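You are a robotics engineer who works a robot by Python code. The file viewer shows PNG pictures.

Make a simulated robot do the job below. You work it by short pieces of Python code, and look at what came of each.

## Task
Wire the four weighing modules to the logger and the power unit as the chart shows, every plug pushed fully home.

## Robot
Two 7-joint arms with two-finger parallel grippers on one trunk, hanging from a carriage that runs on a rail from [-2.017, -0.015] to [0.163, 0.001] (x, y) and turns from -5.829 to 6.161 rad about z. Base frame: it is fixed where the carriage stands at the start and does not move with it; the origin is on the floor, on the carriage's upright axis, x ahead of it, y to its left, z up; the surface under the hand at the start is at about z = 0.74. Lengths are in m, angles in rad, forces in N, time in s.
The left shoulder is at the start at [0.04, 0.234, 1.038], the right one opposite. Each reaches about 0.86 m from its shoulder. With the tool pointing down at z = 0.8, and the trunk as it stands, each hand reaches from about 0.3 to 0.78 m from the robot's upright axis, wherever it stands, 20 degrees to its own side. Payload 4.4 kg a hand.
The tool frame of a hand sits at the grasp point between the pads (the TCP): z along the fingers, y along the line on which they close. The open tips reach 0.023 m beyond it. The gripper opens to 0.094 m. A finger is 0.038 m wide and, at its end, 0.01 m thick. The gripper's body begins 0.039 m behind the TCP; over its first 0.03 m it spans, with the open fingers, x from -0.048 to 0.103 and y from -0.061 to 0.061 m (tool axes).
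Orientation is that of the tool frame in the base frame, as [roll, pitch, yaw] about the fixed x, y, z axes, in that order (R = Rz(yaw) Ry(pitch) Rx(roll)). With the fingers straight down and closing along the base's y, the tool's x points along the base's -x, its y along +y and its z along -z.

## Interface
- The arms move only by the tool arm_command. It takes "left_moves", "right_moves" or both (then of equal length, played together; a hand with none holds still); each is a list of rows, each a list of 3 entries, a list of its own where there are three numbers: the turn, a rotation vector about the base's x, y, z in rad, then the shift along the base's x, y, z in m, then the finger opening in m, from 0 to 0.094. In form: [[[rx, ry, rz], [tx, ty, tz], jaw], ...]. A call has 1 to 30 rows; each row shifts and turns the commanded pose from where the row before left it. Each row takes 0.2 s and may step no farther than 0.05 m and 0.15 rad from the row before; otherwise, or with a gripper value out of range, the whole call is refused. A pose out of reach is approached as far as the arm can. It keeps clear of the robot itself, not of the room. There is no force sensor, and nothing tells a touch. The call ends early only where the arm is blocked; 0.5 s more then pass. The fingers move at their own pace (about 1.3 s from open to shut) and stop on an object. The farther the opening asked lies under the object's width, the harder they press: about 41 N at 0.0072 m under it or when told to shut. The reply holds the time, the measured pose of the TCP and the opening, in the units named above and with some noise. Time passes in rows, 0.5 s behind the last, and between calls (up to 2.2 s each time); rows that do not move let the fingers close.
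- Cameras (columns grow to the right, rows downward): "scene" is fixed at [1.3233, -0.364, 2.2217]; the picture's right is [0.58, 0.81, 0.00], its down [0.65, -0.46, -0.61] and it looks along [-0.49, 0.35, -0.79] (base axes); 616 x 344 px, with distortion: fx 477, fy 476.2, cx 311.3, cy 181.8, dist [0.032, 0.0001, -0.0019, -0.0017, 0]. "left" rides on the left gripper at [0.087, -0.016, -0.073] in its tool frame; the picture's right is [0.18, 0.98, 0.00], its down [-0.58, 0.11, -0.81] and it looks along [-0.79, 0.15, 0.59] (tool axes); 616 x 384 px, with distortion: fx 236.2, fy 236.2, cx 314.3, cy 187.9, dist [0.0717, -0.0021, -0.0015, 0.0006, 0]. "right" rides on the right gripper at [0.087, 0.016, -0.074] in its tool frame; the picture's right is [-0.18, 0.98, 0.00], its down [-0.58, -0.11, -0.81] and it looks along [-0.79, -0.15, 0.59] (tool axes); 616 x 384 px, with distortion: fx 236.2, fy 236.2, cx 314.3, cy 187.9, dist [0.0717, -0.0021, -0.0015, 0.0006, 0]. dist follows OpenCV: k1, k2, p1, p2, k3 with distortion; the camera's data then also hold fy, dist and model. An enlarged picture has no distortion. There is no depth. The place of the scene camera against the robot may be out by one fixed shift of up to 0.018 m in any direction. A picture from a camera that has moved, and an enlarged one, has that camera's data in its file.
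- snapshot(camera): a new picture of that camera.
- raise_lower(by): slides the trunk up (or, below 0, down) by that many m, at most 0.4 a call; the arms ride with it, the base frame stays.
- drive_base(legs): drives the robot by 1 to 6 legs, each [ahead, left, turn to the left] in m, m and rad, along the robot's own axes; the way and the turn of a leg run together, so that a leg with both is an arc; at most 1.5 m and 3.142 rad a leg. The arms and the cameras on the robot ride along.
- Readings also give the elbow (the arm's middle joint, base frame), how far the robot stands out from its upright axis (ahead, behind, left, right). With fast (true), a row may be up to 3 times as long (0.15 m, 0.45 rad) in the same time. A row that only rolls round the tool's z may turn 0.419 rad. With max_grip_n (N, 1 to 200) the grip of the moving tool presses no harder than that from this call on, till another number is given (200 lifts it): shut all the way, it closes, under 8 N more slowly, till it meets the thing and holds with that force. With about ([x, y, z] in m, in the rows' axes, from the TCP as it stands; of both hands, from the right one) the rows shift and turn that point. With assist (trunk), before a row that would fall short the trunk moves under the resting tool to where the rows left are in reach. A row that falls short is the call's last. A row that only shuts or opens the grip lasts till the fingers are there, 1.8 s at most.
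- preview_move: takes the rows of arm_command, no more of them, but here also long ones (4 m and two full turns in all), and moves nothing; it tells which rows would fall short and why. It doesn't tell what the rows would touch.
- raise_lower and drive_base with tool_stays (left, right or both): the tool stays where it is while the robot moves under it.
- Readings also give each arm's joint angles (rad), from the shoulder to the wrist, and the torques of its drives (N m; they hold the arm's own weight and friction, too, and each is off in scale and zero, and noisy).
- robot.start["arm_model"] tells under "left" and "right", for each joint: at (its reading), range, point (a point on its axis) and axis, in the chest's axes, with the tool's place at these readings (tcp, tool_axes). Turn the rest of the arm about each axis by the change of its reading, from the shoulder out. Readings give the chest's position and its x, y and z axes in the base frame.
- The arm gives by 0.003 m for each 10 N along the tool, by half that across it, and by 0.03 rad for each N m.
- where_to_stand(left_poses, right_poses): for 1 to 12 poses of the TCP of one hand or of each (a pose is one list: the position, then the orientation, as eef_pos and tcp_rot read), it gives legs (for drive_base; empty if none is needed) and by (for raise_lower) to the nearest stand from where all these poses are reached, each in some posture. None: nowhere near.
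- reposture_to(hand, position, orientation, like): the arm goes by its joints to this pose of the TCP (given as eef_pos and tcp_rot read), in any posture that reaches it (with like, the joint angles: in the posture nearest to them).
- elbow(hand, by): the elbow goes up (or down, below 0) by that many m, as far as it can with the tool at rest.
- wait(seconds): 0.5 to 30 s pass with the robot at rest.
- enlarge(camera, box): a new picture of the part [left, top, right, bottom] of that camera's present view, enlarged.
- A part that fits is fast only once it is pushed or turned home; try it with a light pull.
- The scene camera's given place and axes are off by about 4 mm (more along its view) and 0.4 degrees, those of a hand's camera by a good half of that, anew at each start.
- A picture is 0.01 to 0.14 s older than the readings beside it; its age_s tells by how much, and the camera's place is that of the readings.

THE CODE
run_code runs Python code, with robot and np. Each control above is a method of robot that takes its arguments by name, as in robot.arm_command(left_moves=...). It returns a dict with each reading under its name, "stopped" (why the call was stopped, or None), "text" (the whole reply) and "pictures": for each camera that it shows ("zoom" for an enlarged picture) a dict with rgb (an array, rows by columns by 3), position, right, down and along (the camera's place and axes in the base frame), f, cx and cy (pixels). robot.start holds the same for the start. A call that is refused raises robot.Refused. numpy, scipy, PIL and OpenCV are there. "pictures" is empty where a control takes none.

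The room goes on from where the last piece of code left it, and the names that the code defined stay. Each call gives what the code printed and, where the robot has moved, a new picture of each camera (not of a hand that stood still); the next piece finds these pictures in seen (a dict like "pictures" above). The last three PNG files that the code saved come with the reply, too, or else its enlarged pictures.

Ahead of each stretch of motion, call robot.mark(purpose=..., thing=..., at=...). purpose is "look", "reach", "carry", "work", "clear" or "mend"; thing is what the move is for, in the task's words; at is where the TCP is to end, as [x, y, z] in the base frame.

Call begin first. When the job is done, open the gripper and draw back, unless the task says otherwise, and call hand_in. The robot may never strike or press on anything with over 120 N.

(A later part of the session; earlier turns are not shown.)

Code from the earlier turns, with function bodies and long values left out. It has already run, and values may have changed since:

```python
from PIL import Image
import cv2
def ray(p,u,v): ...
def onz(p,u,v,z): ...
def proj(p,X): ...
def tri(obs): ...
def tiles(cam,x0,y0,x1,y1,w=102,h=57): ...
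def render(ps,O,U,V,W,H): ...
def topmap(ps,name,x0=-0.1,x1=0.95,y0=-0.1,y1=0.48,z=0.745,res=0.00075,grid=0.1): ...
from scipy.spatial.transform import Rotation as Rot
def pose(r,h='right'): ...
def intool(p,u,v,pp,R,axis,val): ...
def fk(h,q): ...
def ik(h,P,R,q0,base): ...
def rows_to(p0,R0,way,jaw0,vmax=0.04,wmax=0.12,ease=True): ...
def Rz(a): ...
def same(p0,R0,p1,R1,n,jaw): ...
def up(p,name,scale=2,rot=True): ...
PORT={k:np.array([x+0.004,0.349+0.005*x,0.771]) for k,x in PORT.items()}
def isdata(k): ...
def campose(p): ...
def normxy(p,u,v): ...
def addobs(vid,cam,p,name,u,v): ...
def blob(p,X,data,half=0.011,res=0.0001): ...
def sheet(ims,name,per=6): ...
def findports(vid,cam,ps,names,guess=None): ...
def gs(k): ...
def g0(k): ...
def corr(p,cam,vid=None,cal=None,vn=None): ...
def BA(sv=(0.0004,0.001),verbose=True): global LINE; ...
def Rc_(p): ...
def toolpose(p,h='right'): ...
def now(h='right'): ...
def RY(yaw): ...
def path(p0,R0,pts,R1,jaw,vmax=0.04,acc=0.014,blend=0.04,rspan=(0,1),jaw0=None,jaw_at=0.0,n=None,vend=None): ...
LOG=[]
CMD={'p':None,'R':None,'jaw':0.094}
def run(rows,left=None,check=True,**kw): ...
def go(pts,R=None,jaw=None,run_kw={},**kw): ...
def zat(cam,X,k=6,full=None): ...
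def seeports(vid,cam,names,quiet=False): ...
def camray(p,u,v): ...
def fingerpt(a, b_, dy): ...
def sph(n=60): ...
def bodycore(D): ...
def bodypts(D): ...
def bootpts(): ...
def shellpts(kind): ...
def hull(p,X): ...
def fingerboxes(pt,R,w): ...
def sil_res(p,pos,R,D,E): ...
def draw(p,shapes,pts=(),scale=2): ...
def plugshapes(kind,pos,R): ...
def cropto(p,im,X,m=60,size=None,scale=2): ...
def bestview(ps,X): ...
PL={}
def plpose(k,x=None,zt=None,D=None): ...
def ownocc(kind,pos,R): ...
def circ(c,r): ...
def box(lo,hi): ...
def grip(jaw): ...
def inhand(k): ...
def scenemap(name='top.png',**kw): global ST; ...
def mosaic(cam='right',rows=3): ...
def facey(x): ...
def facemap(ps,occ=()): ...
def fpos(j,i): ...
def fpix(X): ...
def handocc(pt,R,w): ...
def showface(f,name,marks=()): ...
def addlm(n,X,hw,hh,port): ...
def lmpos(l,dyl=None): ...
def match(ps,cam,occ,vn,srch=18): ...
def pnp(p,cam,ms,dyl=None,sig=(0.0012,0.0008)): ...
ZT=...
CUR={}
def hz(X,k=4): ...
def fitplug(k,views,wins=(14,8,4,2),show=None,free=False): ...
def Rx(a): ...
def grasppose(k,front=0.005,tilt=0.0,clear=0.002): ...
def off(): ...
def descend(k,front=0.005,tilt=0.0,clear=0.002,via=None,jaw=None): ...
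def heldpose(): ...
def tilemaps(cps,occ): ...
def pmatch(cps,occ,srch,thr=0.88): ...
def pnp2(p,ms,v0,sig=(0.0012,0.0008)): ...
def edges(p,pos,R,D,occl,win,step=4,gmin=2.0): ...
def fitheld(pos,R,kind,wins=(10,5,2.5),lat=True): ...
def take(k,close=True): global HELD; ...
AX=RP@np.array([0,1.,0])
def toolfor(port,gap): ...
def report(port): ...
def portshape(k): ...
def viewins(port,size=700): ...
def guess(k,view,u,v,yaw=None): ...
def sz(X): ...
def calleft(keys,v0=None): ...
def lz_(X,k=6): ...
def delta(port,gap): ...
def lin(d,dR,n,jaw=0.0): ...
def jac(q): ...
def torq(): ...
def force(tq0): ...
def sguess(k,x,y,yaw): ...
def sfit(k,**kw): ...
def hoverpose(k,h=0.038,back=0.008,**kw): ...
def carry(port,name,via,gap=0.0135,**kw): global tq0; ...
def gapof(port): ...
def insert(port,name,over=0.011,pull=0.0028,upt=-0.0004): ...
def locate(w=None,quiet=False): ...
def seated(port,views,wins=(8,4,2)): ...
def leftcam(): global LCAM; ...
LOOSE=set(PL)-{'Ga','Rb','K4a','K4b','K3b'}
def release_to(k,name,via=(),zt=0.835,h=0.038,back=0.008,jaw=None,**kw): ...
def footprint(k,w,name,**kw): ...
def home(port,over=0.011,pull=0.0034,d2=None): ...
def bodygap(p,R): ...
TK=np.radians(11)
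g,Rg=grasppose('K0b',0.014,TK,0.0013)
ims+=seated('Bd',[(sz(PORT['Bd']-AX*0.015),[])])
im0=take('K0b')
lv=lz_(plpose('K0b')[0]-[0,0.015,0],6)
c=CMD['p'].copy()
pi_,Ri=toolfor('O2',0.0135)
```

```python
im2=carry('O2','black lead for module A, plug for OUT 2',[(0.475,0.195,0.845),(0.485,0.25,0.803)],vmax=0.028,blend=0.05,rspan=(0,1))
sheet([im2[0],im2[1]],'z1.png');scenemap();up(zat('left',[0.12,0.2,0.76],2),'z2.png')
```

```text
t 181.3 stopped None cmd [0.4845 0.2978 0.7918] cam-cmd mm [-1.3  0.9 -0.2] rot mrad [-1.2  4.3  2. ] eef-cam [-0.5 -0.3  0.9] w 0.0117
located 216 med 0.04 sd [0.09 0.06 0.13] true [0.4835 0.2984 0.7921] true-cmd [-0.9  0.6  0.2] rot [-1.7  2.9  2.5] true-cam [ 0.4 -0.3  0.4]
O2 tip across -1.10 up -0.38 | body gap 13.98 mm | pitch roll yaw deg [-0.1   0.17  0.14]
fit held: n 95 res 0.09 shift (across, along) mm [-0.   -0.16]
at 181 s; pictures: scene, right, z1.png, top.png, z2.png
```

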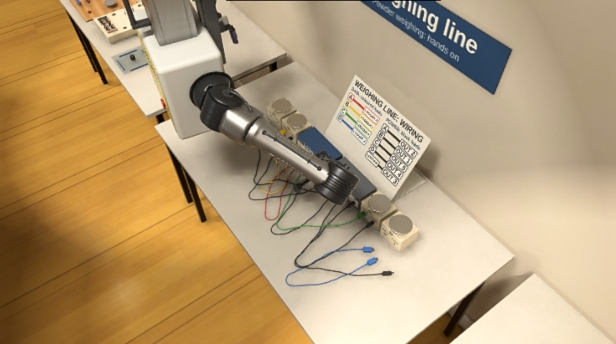

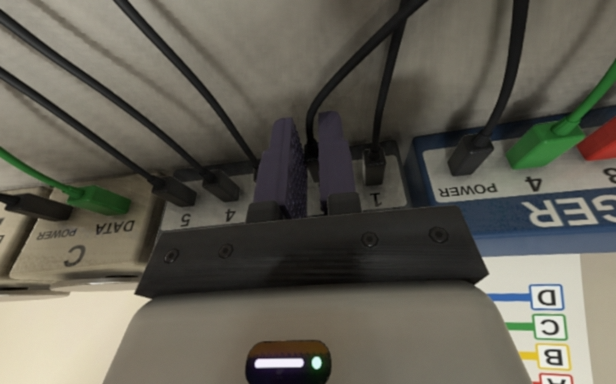

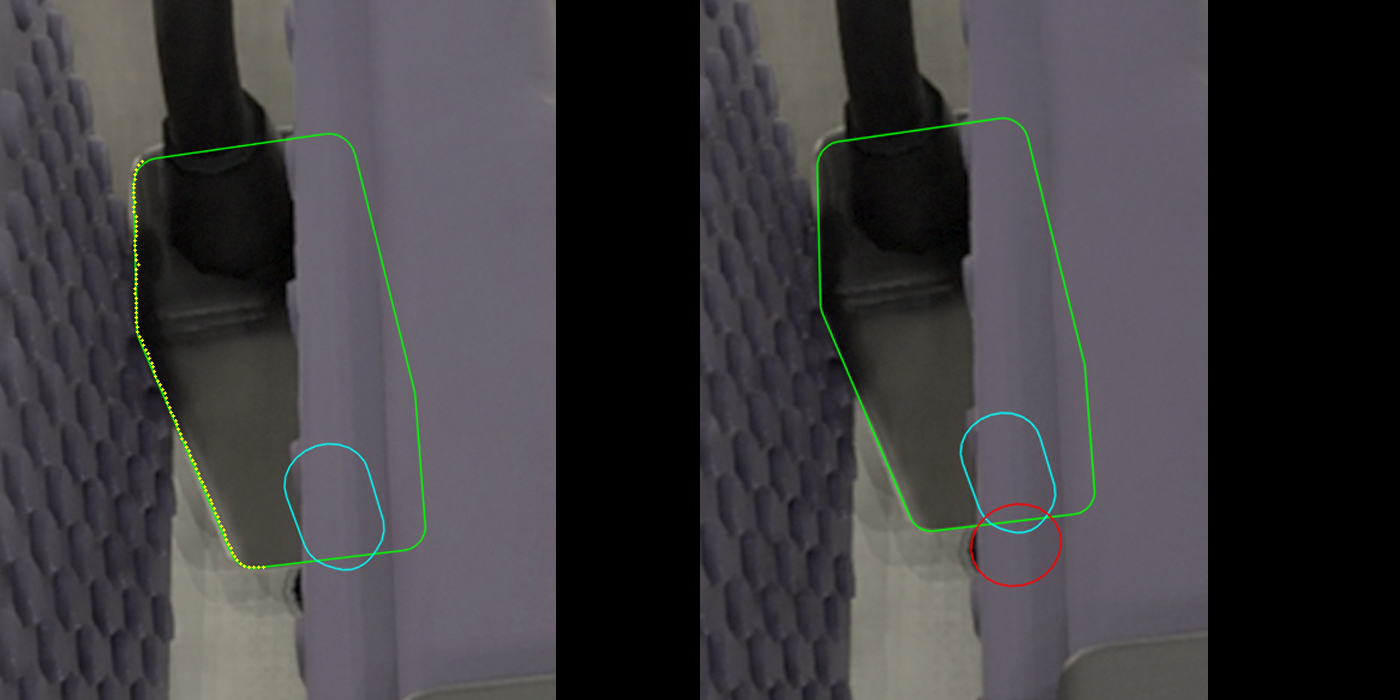

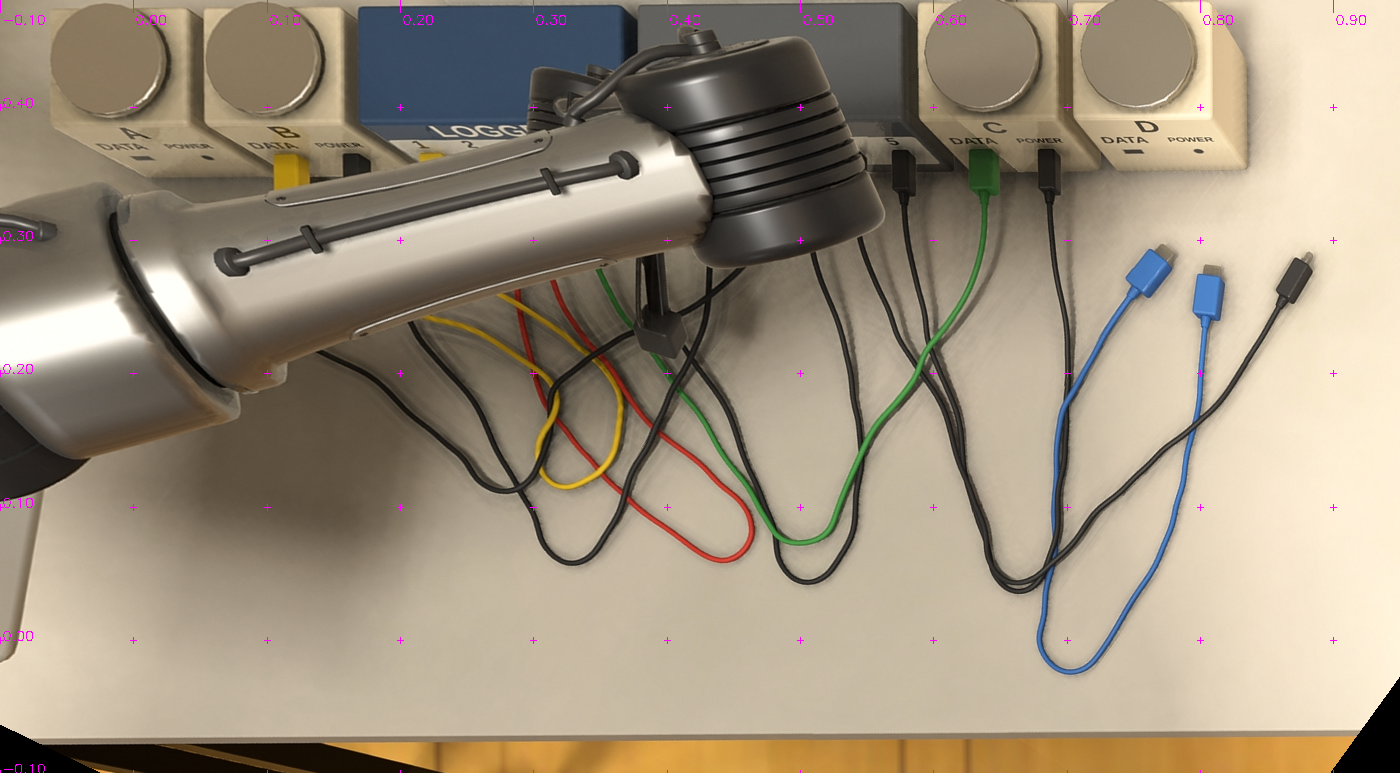

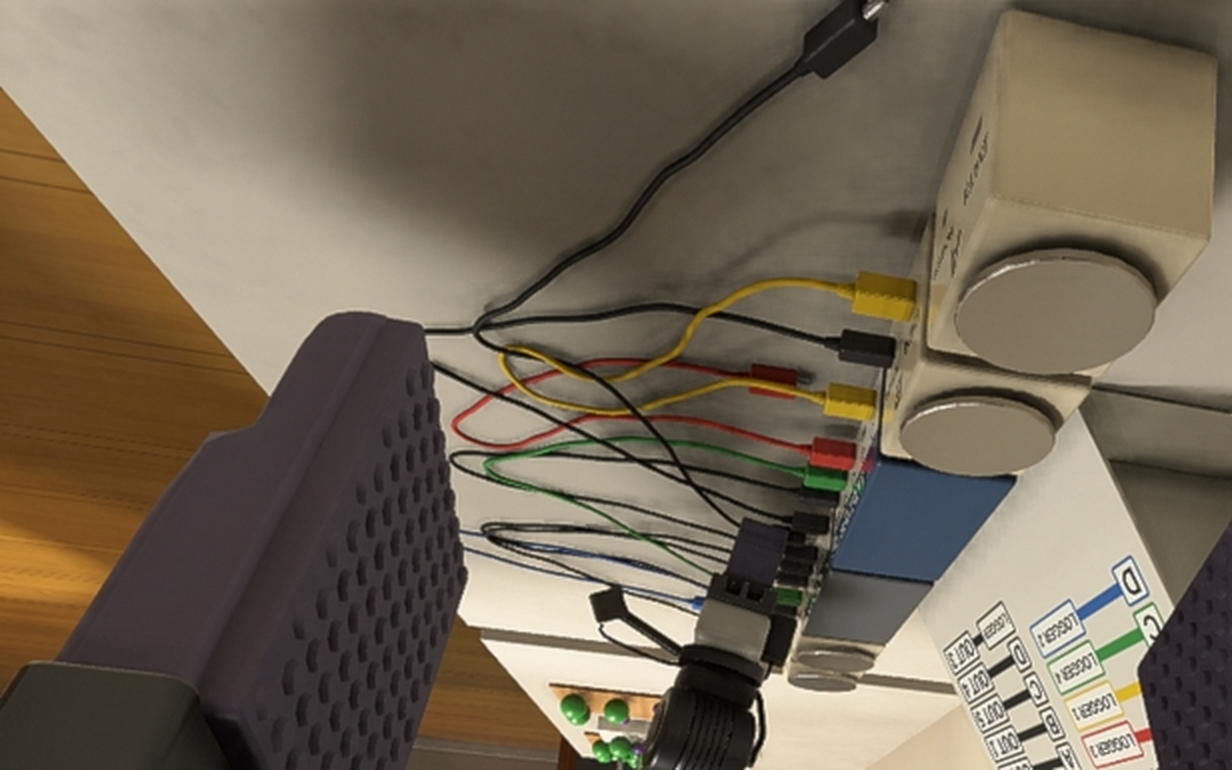

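```python
ok=insert('O2','black plug into OUT 2',upt=-0.0002)
print(ok)
```

```text
O2 tip across -1.10 up -0.38 | body gap 13.98 mm | pitch roll yaw deg [-0.1   0.17  0.14]
t 182.5 stopped None cmd [0.4855 0.3103 0.792 ] cam-cmd mm [-1.5 -3.1 -0. ] rot mrad [-6.2  3.5  3.1] eef-cam [0.3 0.8 0.9] w 0.0117
O2 tip across 0.32 up -0.49 | body gap 5.38 mm | pitch roll yaw deg [-0.36  0.21  0.15]
force on plug N [ 0.7  5.6 -0.8]
t 183.5 stopped None cmd [0.4854 0.3236 0.792 ] cam-cmd mm [-0.4 -8.9  0.1] rot mrad [-22.9  -0.3   1.2] eef-cam [-1.   0.3  0.4] w 0.0117
O2 tip across 0.30 up -0.45 | body gap -1.28 mm | pitch roll yaw deg [-0.4   0.04  0.07]
force on plug N [ 0.9 17.5 -2.8]
fit held: n 95 res 0.12 shift (across, along) mm [-0.    0.03]
seat figure -0.86 (home is about -0.5)
t 184.4 stopped None cmd [0.4855 0.3098 0.792 ] cam-cmd mm [ 0.2  3.5 -0.7] rot mrad [-0.4  4.6  2.8] eef-cam [-1.6  1.5  1. ] w 0.0117
O2 tip across 0.30 up -0.36 | body gap -1.21 mm | pitch roll yaw deg [-0.03  0.21  0.16]
force on plug N [ 1.3 -1.2 -0.8]
HOLDS
True
at 184 s; pictures: scene, right, 2093_zoom.png, 2094_zoom.png, 2095_zoom.png
```

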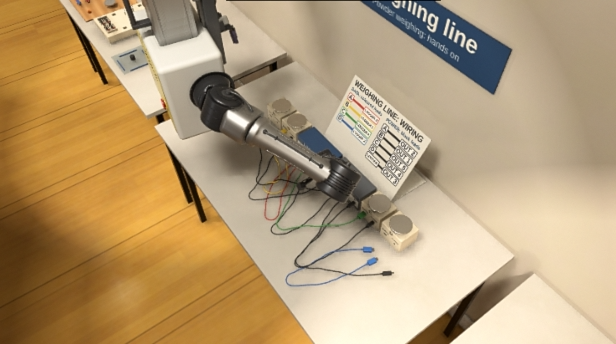

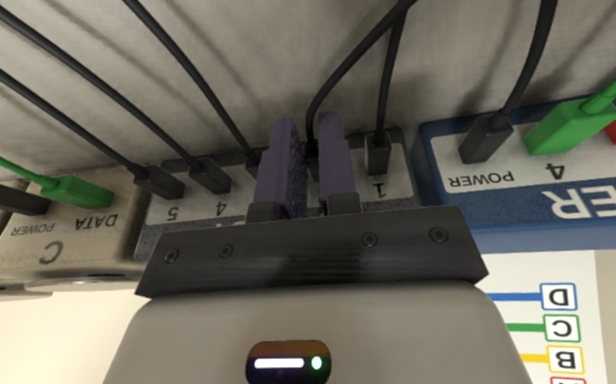

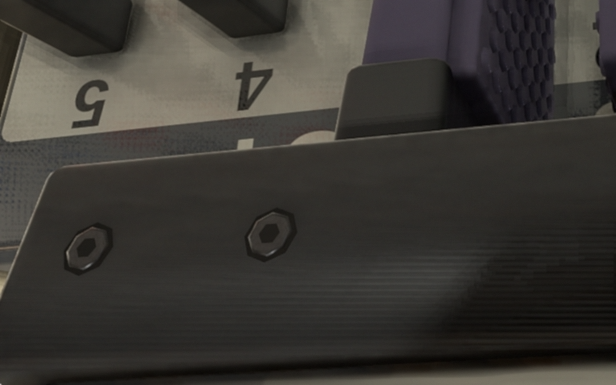

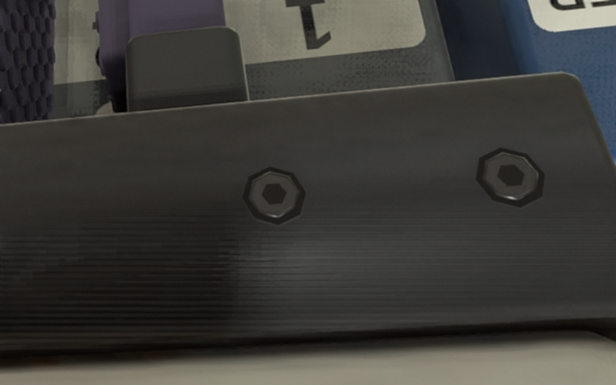

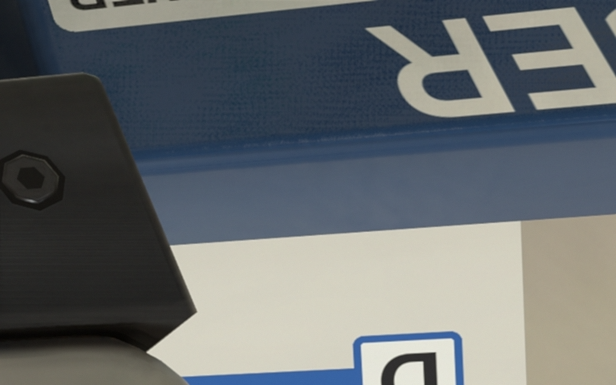

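```python
a=lz_([0.02,0.285,ZT+0.006],5); b=sz([0.02,0.285,ZT+0.006])
up(a,'a.png'); up(b,'b.png')
Image.fromarray(robot.snapshot(camera='left')['pictures']['left']['rgb']).resize((1232,768),Image.LANCZOS).save('c.png')
```

```text
at 184 s; pictures: a.png, b.png, c.png
```

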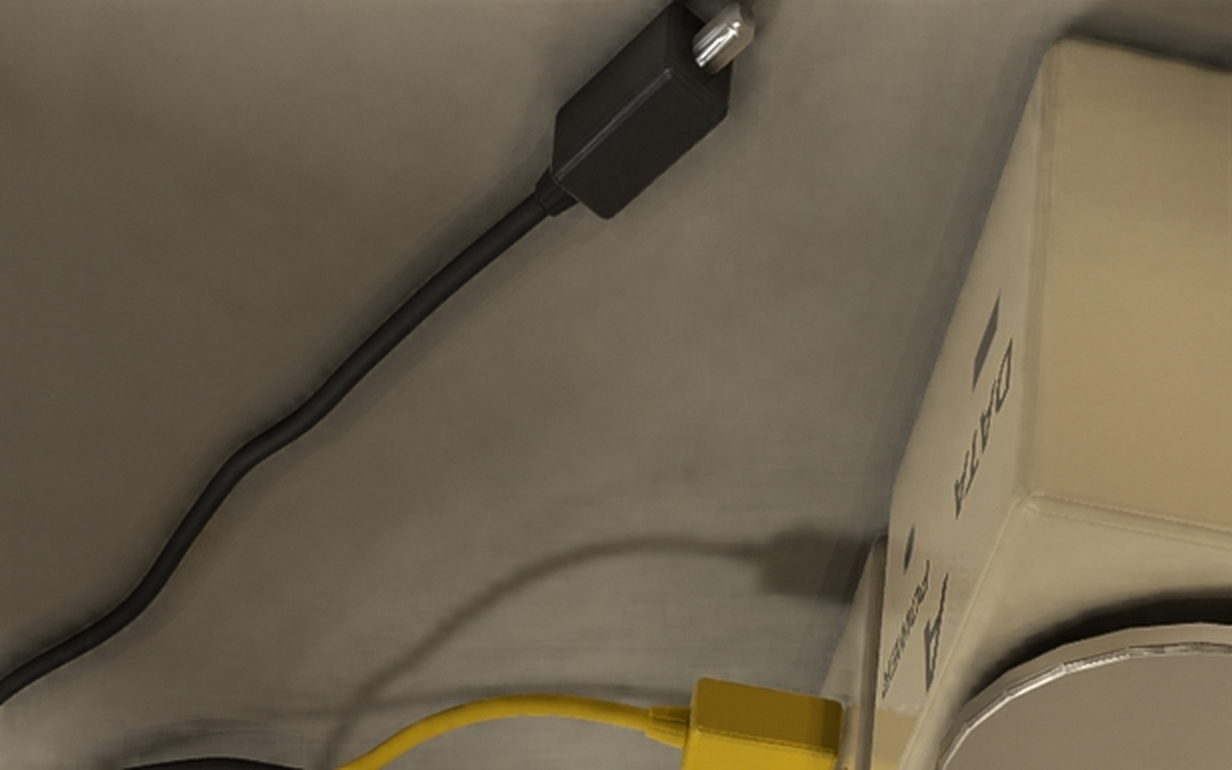

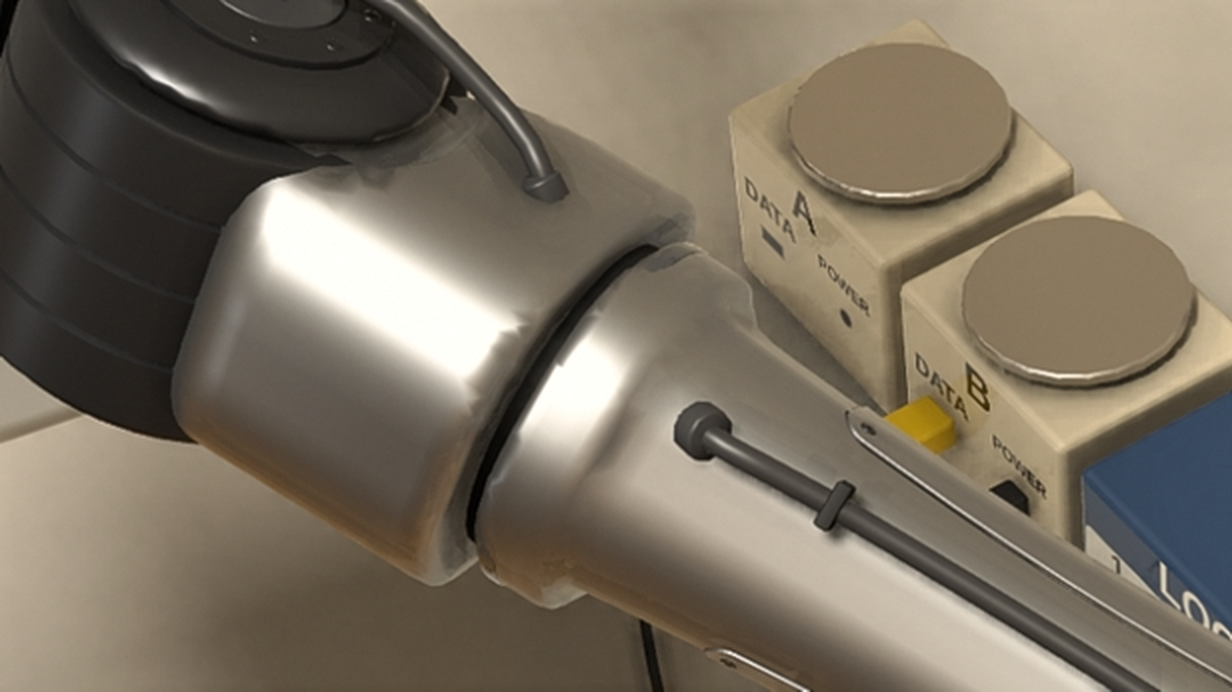

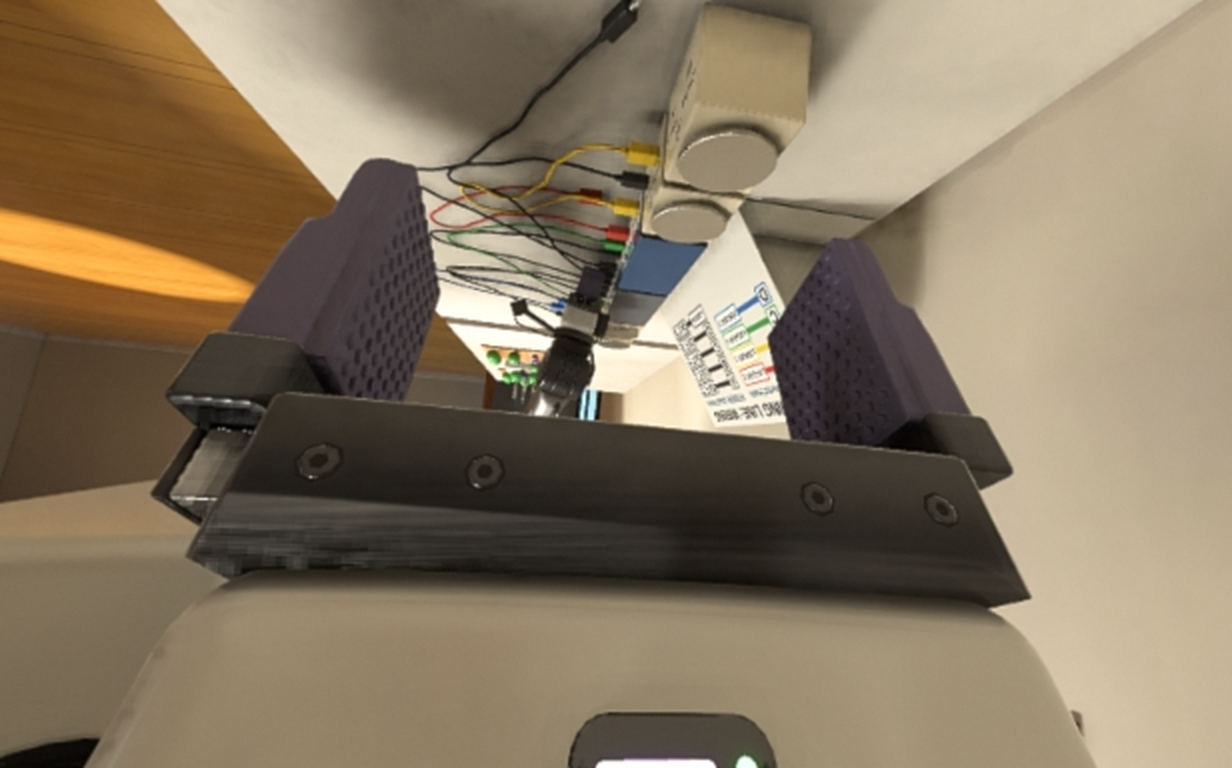

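```python
P=[onz(a,u/2,v/2,ZT+0.0122) for u,v in [(553,178),(608,218),(668,68),(728,118)]]
print(np.round(P,4))
d=(P[2]+P[3]-P[0]-P[1])/2;yaw=np.degrees(np.arctan2(-d[0],d[1]));print(yaw,np.linalg.norm(d))
guess('K0a',a,320,72.5,yaw)
ims=fitplug('K0a',[(a,[])],wins=(14,9,5,3))
sheet(ims,'a.png')
g,Rg=grasppose('K0a');print(g,bodygap(g,Rg))
hp,_=hoverpose('K0a',0.038,0.008);print(hp)
rv=Rot.from_matrix(Rg@CMD['R'].T).as_rotvec()
c=CMD['p'].copy()
r=robot.preview_move(right_moves=[[[0,0,0],[0,-0.008,0.045],0.024],[rv.tolist(),(hp-c-[0,-0.008,0.045]).tolist(),0.024],[[0,0,0],(g-hp).tolist(),0.024]])
print(r['text'])
```

```text
[[0.04   0.2782 0.7508]
 [0.0454 0.2876 0.7508]
 [0.0164 0.2926 0.7508]
 [0.0225 0.3028 0.7508]]
57.4255240983753 0.027591142491890996
K0a [0.0189 0.2978] yaw 58.0 n [72] med res 0.02 
[0.0392 0.285  0.7636] (array([23.2, 50.2,  4.1, 91.9, 33.7, 70.8, 23.2, 50.2]), array([0.808, 0.808, 0.803, 0.803, 0.741, 0.741, 0.803, 0.803]))
[0.046  0.2808 0.8016]
every row is in reach
at 184 s; pictures: scene, a.png
```

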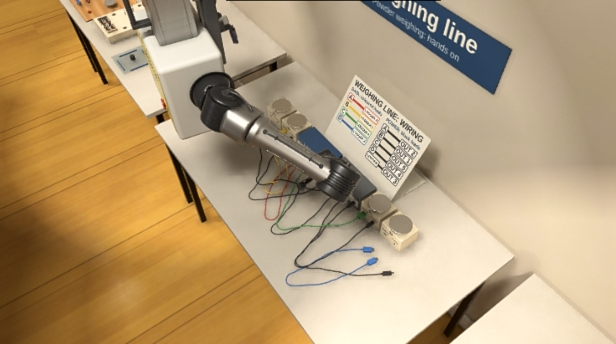

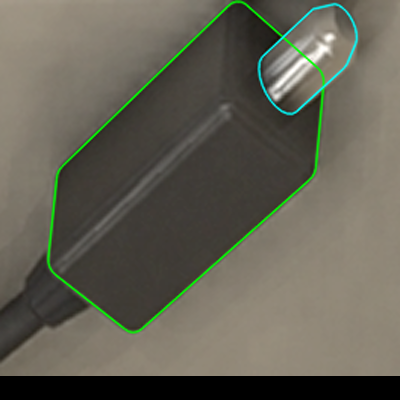

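```python
ims=release_to('K0a','black plug for module A POWER',front=0.007)
sheet(ims,'a.png')
footprint('K0a',0.024,'b.png',front=0.007)
g,Rg=grasppose('K0a',0.007);print(g,bodygap(g,Rg))
up(lz_([0.04,0.32,0.83],2.5),'c.png')
```

```text
t 185.3 stopped None cmd [0.4855 0.3098 0.792 ] cam-cmd mm [ 0.7  0.7 -0.4] rot mrad [0.2 5.2 2.8] eef-cam [-1.4  1.4  1. ] w 0.0218
t 188.8 stopped None cmd [0.0477 0.2797 0.8016] cam-cmd mm [-1.1 -0.3 -0.8] rot mrad [-0.6 -3.5  4.1] eef-cam [0.8 1.1 2.2] w 0.0237
located 47 med 0.06 sd [0.14 0.18 0.17] true [0.0468 0.2798 0.8009] true-cmd [-0.9  0.1 -0.7] rot [-0.5 -4.1  4.5] true-cam [0.2 0.4 0.1]
K0a [0.0192 0.2983] yaw 57.3 n [118] med res 0.06 
[0.0411 0.2842 0.7636] (array([23.7, 50.5,  5. , 92.1, 34.5, 71.4, 23.7, 50.5]), array([0.808, 0.808, 0.803, 0.803, 0.741, 0.741, 0.803, 0.803]))
at 189 s; pictures: scene, right, a.png, b.png, c.png
```

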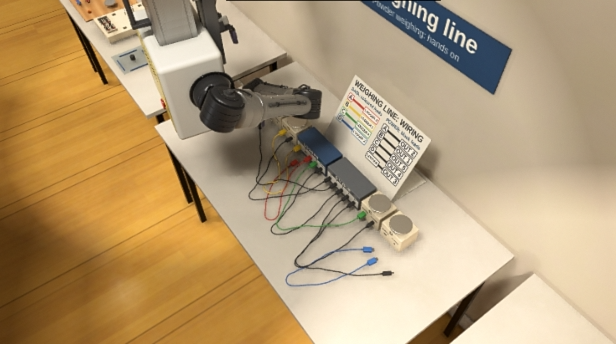

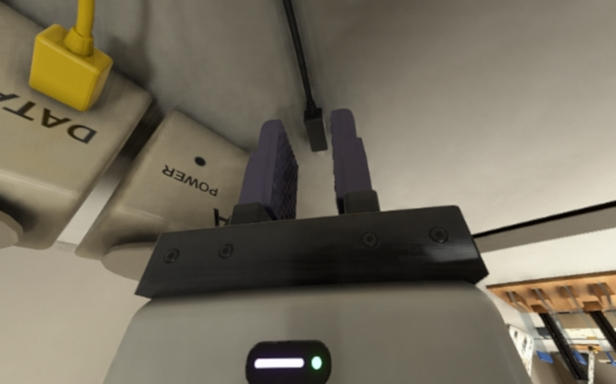

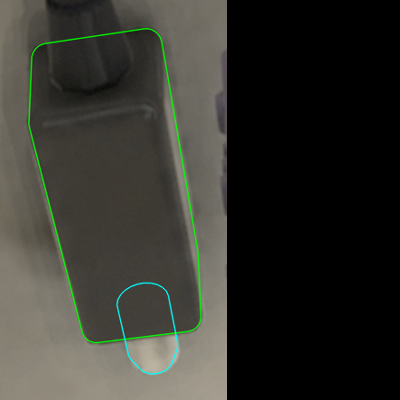

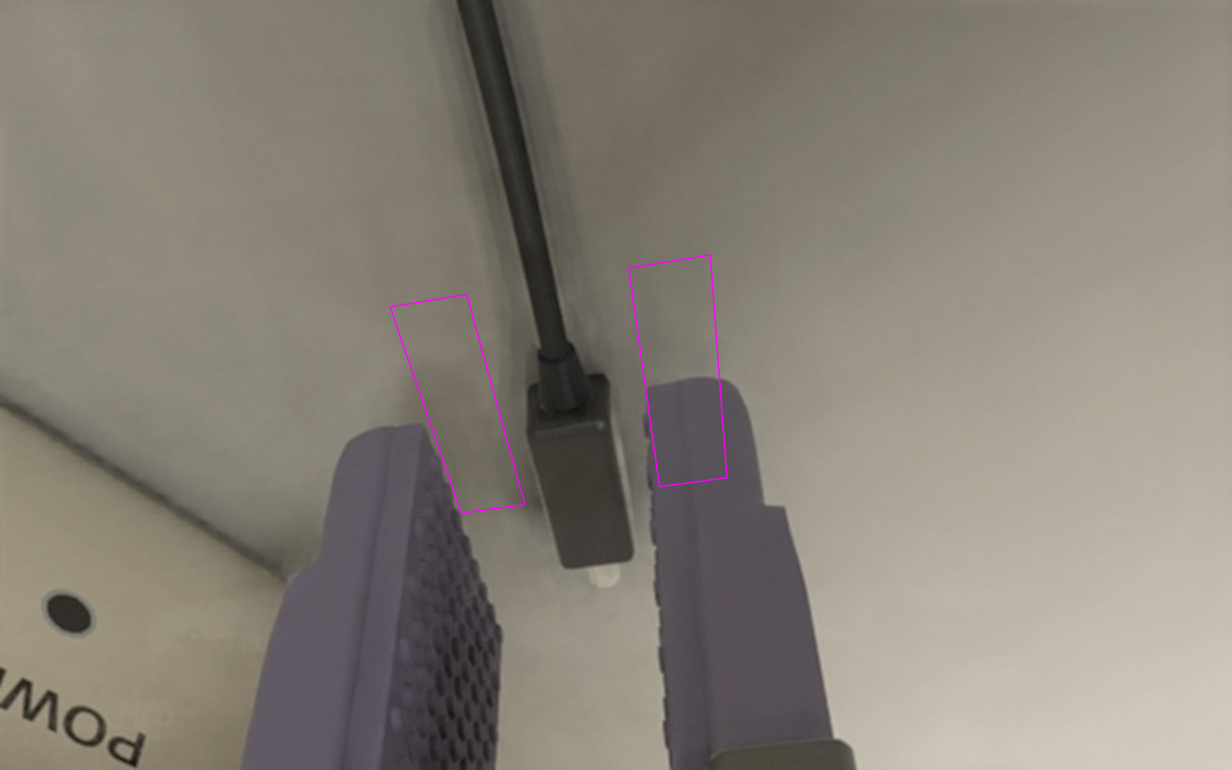

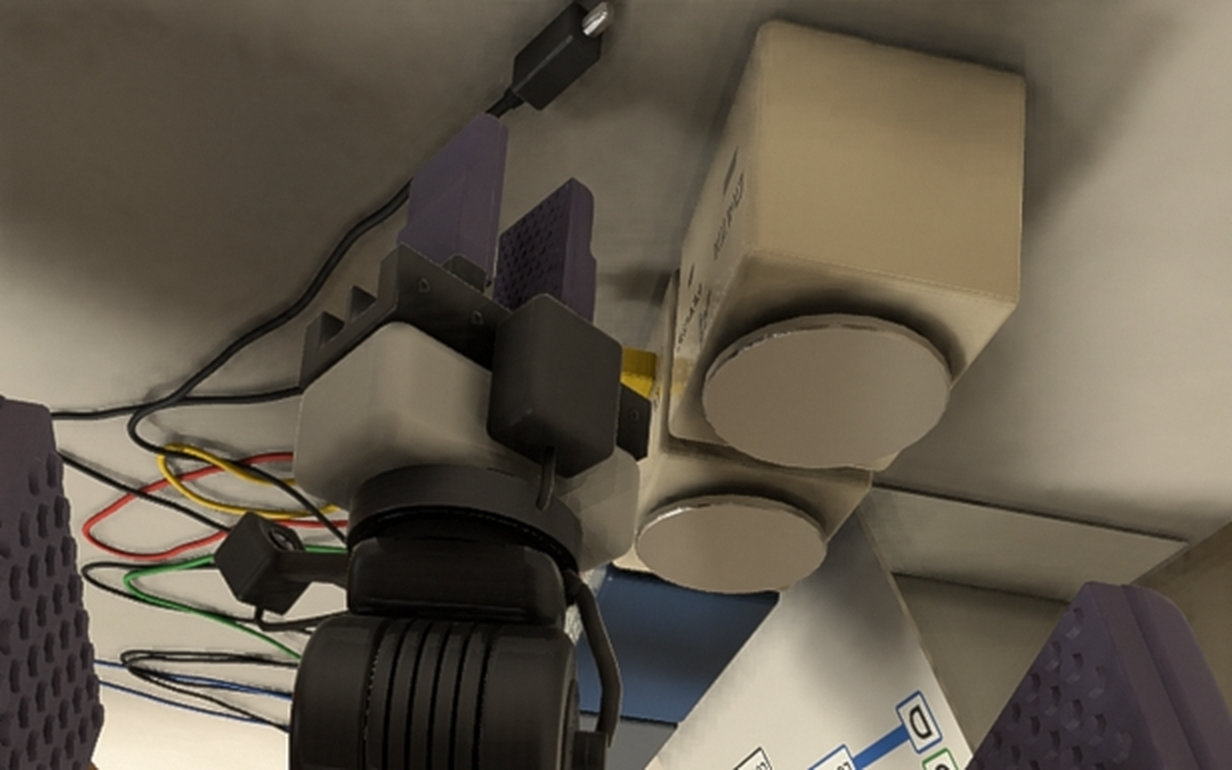

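```python
v=lz_([0.05,0.34,0.85],5)
pt,Rt=CUR['p'],CUR['R']
B=np.array([[-0.027,-.052,-0.039],[-0.027,-.052,-0.056],[-0.027,.052,-0.039],[-0.048,-.016,-0.044],[-0.048,.016,-0.044]])@Rt.T+pt
print(np.round(B,4))
im=cv2.resize(v['rgb'],None,fx=2,fy=2,interpolation=cv2.INTER_CUBIC)
for b_ in B:
    u,w=proj(v,b_);cv2.circle(im,(int(2*u),int(2*w)),5,(0,255,0),1)
for x in (0.01,0.04,0.07,0.10):
  for z in (0.80,0.825,0.84):
    u,w=proj(v,np.array([x,facey(x),z]));cv2.circle(im,(int(2*u),int(2*w)),3,(255,0,0),1)
Image.fromarray(im).save('a.png')
```

```text
[[ 0.051   0.3383  0.8398]
 [ 0.051   0.3383  0.8568]
 [-0.0037  0.2499  0.8397]
 [ 0.0142  0.3187  0.8447]
 [-0.0026  0.2915  0.8447]]
at 189 s; pictures: a.png
```

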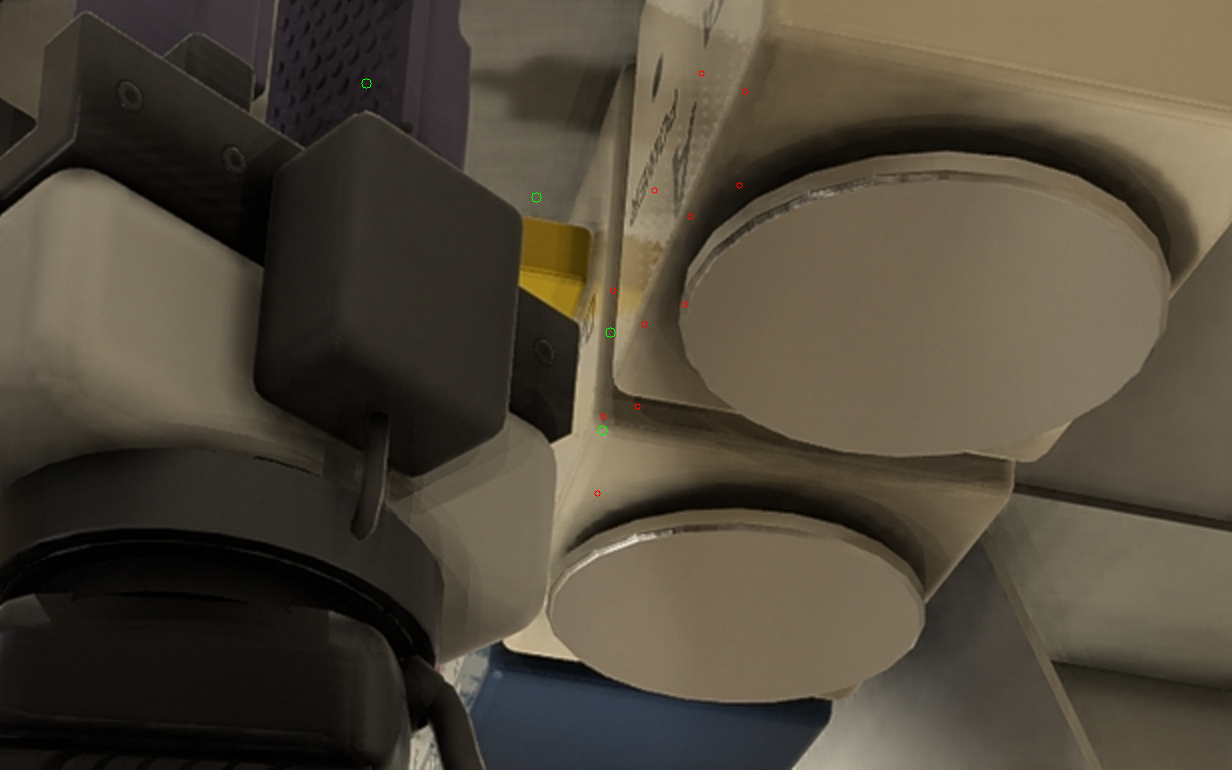

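```python
descend('K0a',front=0.007,clear=0.0024)
im0=take('K0a')
c=CMD['p'].copy()
ims=carry('Ap','black plug to module A POWER',[c+[0.003,-0.004,0.03],(0.066,0.268,0.80)],rspan=(0.15,0.8))
sheet([im0]+ims,'a.png')
```

```text
gap (array([23.6, 50.4,  4.9, 92.1, 34.4, 71.3, 23.6, 50.4]), array([0.808, 0.808, 0.803, 0.803, 0.741, 0.741, 0.803, 0.803]))
t 190.1 stopped None cmd [0.0421 0.2842 0.7646] cam-cmd mm [0.4 0.2 0.2] rot mrad [-1.2 -2.7  0.1] eef-cam [-0.6  1.   2. ] w 0.0237
t 190.8 stopped None cmd [0.0421 0.2842 0.7646] cam-cmd mm [ 0.8 -0.7  0.2] rot mrad [-1.1 -4.3 -0.9] eef-cam [-0.7  2.3  1.5] w 0.0116
located 13 med 0.06 sd [0.17 0.57 0.33] true [0.0421 0.2845 0.7646] true-cmd [ 0.   0.3 -0.1] rot [-1.1 -4.3 -0.8] true-cam [-0.8  1.  -0.3]
fit held: n 114 res 0.12 shift (across, along) mm [-0.    0.34]
held [-27.1    0.1   19.79]
t 194.3 stopped None cmd [0.0802 0.3063 0.7906] cam-cmd mm [-0.7 -0.9  0.1] rot mrad [-3.1 -1.2  0.8] eef-cam [-0.6  0.9  1.4] w 0.0114
located 146 med 0.10 sd [0.21 0.21 0.18] true [0.0808 0.306  0.7909] true-cmd [ 0.6 -0.3  0.3] rot [-3.5 -1.   2.4] true-cam [1.3 0.6 0.2]
Ap tip across 0.53 up -0.38 | body gap 14.89 mm | pitch roll yaw deg [-0.2  -0.05  0.14]
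fit held: n 112 res 0.15 shift (across, along) mm [-0.   -0.02]
at 194 s; pictures: scene, right
```

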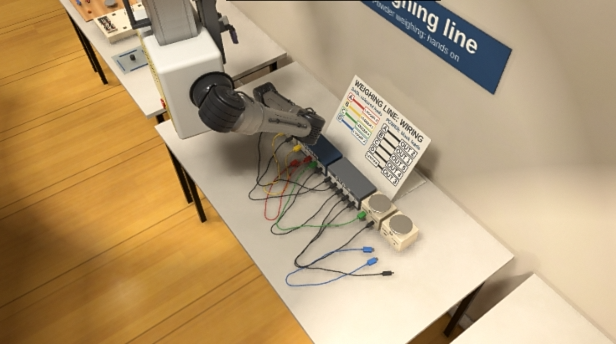

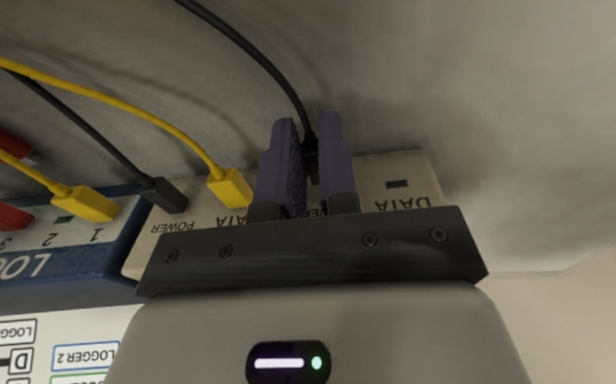

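```python
ok=insert('Ap','black plug into module A POWER',upt=-0.0002)
print(ok)
scenemap()
v=sz([0.28,0.27,ZT+0.006]);up(v,'a.png')
v2=lz_([0.28,0.27,ZT+0.006],6);up(v2,'b.png')
```

```text
Ap tip across 0.53 up -0.38 | body gap 14.89 mm | pitch roll yaw deg [-0.2  -0.05  0.14]
t 195.5 stopped None cmd [0.0796 0.3197 0.7908] cam-cmd mm [-0.8 -3.9  1.6] rot mrad [-5.5 -1.2 -0.3] eef-cam [-0.7 -0.2  0.3] w 0.0114
Ap tip across 0.23 up 0.24 | body gap 5.34 mm | pitch roll yaw deg [-0.48 -0.02  0.11]
force on plug N [-2.4  7.7 -6.5]
t 196.5 stopped None cmd [0.0795 0.333  0.7908] cam-cmd mm [ -0.2 -12.8   0.7] rot mrad [-19.   -1.7   2. ] eef-cam [-0.4  1.7  1. ] w 0.0114
Ap tip across 0.26 up 0.20 | body gap -0.09 mm | pitch roll yaw deg [-0.51 -0.12  0.21]
force on plug N [-4.3 20.3 -4.8]
fit held: n 114 res 0.12 shift (across, along) mm [-0.    0.05]
seat figure -0.33 (home is about -0.5)
t 197.3 stopped None cmd [0.0796 0.3192 0.7908] cam-cmd mm [ 0.   1.1 -0.4] rot mrad [ 2.6 -0.7  0.7] eef-cam [-0.6  1.5  1.9] w 0.0114
Ap tip across 0.28 up 0.24 | body gap -0.11 mm | pitch roll yaw deg [0.13 0.03 0.23]
force on plug N [ 0.1 -1.2 -3.3]
HOLDS
True
at 197 s; pictures: scene, right, top.png, a.png, b.png
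```

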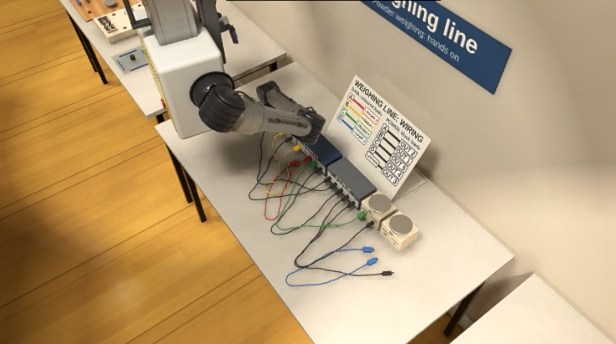

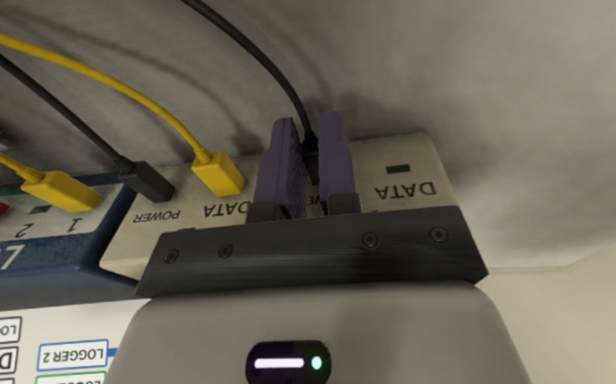

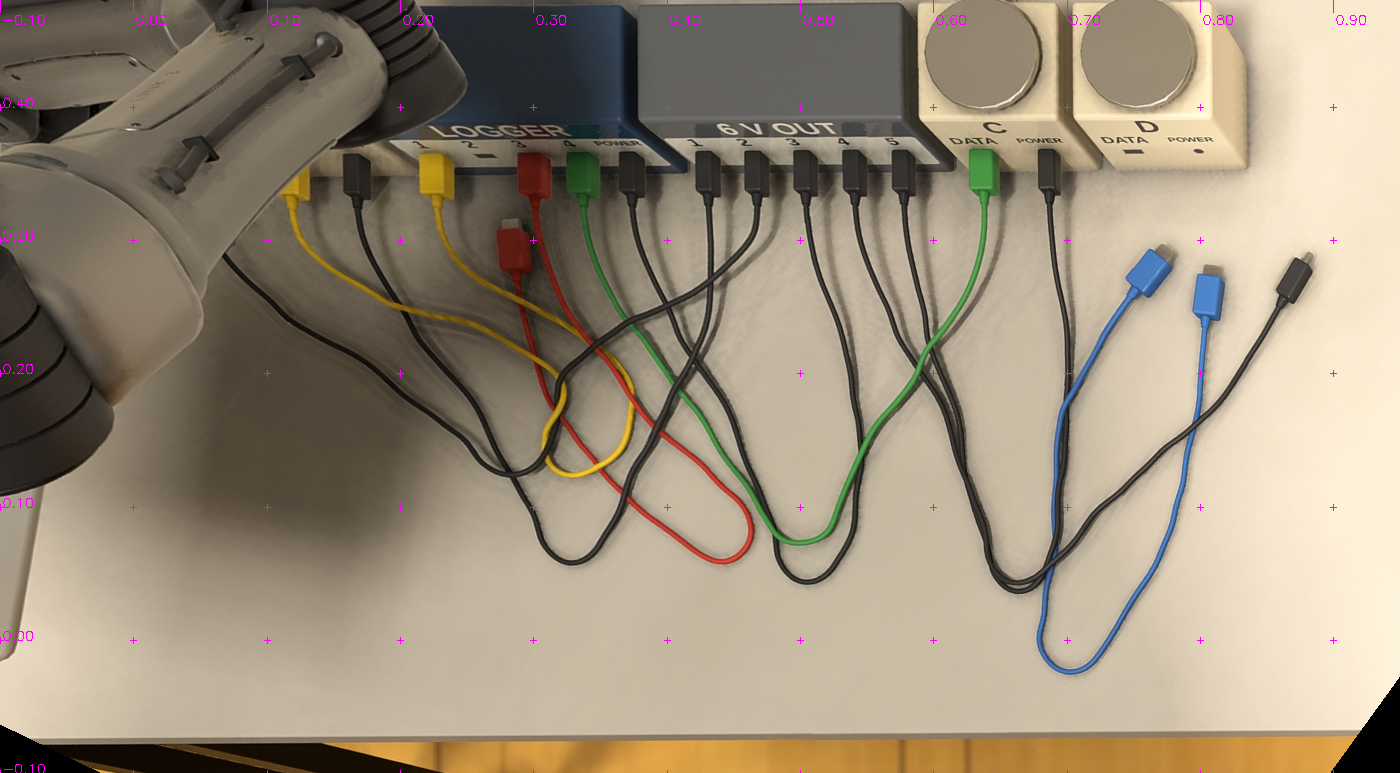

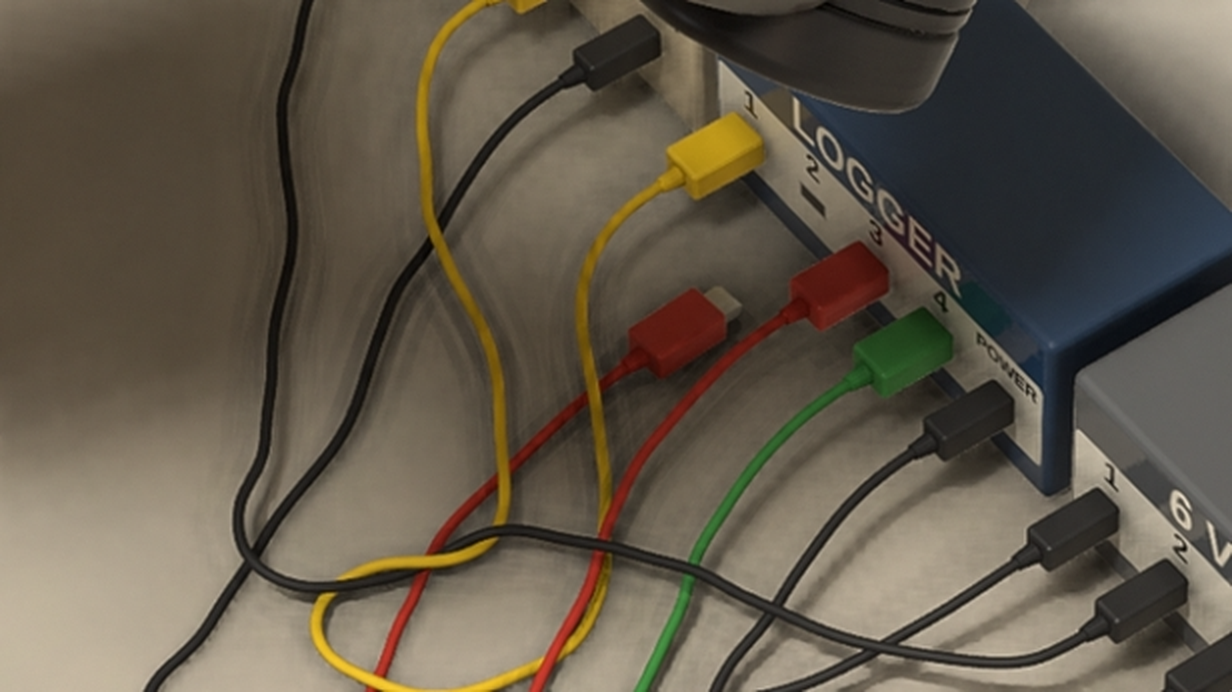

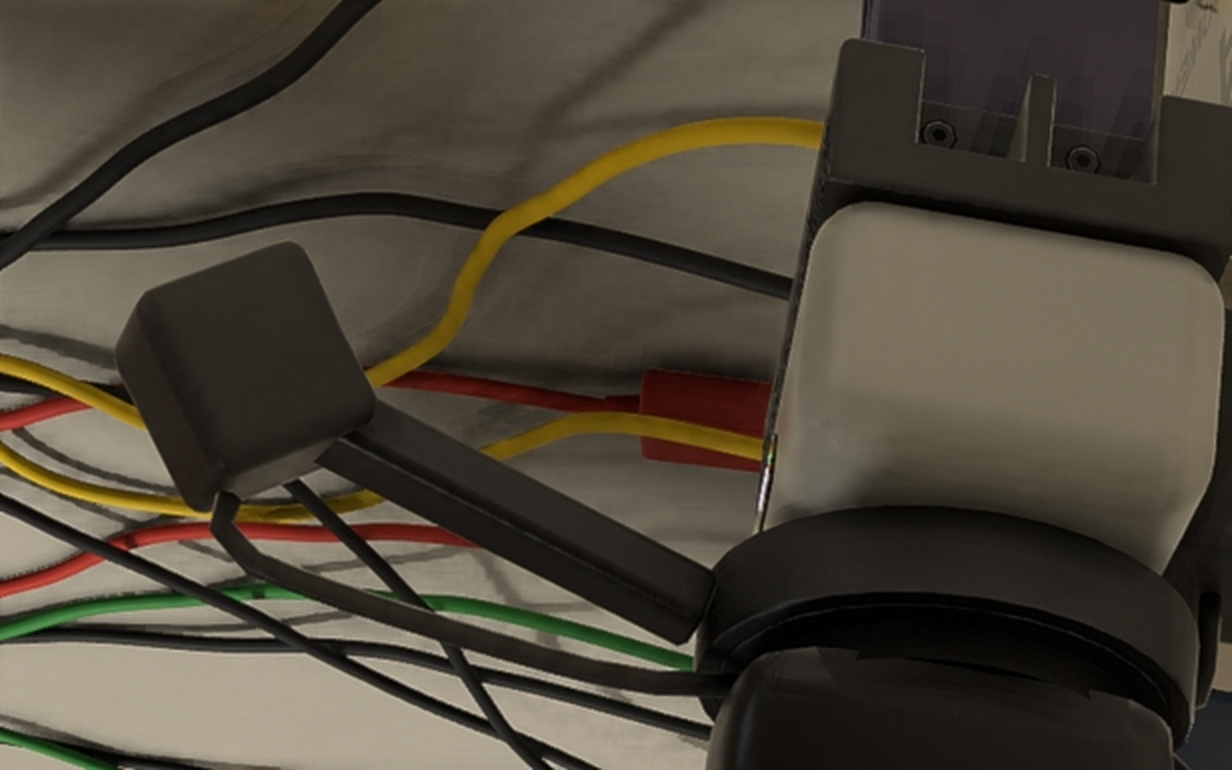

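```python
sguess('Ra',0.2885,0.291,5)
ims=sfit('Ra');sheet(ims,'a.png')
# triangulate the yellow leg: scene pixels against the left picture's polyline
def ray(p,u,v):
    d=p['along']+(u-p['cx'])/p['f']*p['right']+(v-p['cy'])/p['f']*p['down'];return p['position'],d/np.linalg.norm(d)
def tri(pA,uvs,pB,poly):
    poly=np.array(poly,float);t=np.linspace(0,len(poly)-1,400);Q=np.c_[np.interp(t,range(len(poly)),poly[:,0]),np.interp(t,range(len(poly)),poly[:,1])]
    out=[]
    for u,w in uvs:
        best=None
        for z in np.arange(ZT,ZT+0.05,0.0004):
            X=onz(pA,u,w,z);q=np.array(proj(pB,X));e=np.min(np.linalg.norm(Q-q,axis=1))
            if best is None or e<best[0]: best=(e,X)
        out.append(np.r_[best[1],best[0]])
    return np.array(out)
Y=tri(v,np.array([(630,208),(600,245),(584,290),(584,340),(594,390),(602,450),(606,510)])/2,v2,np.array([(760,447),(700,434),(650,426),(600,423),(560,432),(500,453),(440,476),(380,497),(300,513),(240,514),(180,507)])/2)
print(np.round(Y,4))
print(grasppose('Ra')[0],bodygap(*grasppose('Ra')))
```

```text
Ra [0.2858 0.3057] yaw 4.8 n [30] med res 0.01 
[[0.25   0.2985 0.769  0.6075]
 [0.255  0.2827 0.7654 0.2771]
 [0.265  0.2692 0.761  0.3227]
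 [0.2802 0.2587 0.757  0.2309]
 [0.2967 0.2513 0.7522 0.4965]
 [0.3164 0.241  0.7478 0.3983]
 [0.3359 0.2292 0.7446 0.543 ]]
[0.2878 0.2817 0.7636] (array([18.3, 20.8, 36.5, 44.5, 46.8, 50.2, 18.3, 20.8]), array([0.808, 0.808, 0.803, 0.803, 0.741, 0.741, 0.803, 0.803]))
at 197 s; pictures: a.png
```

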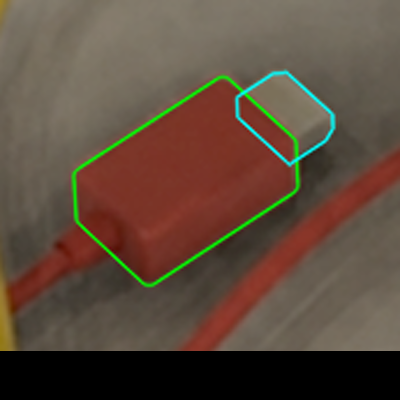

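```python
ims=release_to('Ra','red plug for module A DATA',h=0.045,back=-0.011,jaw=0.026)
sheet(ims,'a.png')
footprint('Ra',0.026,'b.png')
v2=lz_([0.28,0.27,ZT+0.02],6);up(v2,'c.png')
```

```text
t 198.1 stopped None cmd [0.0796 0.3192 0.7908] cam-cmd mm [ 0.1  0.3 -0.2] rot mrad [-3.6  5.   3.2] eef-cam [-0.3  0.3  0.5] w 0.0217
t 200.3 stopped None cmd [0.2869 0.2927 0.8086] cam-cmd mm [-0.2 -1.2  0.1] rot mrad [-5.8  3.5 -1.7] eef-cam [-0.5  3.2  0.6] w 0.0258
located 257 med 0.07 sd [0.11 0.17 0.26] true [0.287  0.2929 0.809 ] true-cmd [0.1 0.1 0.5] rot [-10.3   1.7  -1.2] true-cam [0.3 1.4 0.4]
Ra [0.2857 0.3057] yaw 5.2 n [155] med res 0.03
at 200 s; pictures: scene, right, a.png, b.png, c.png
```

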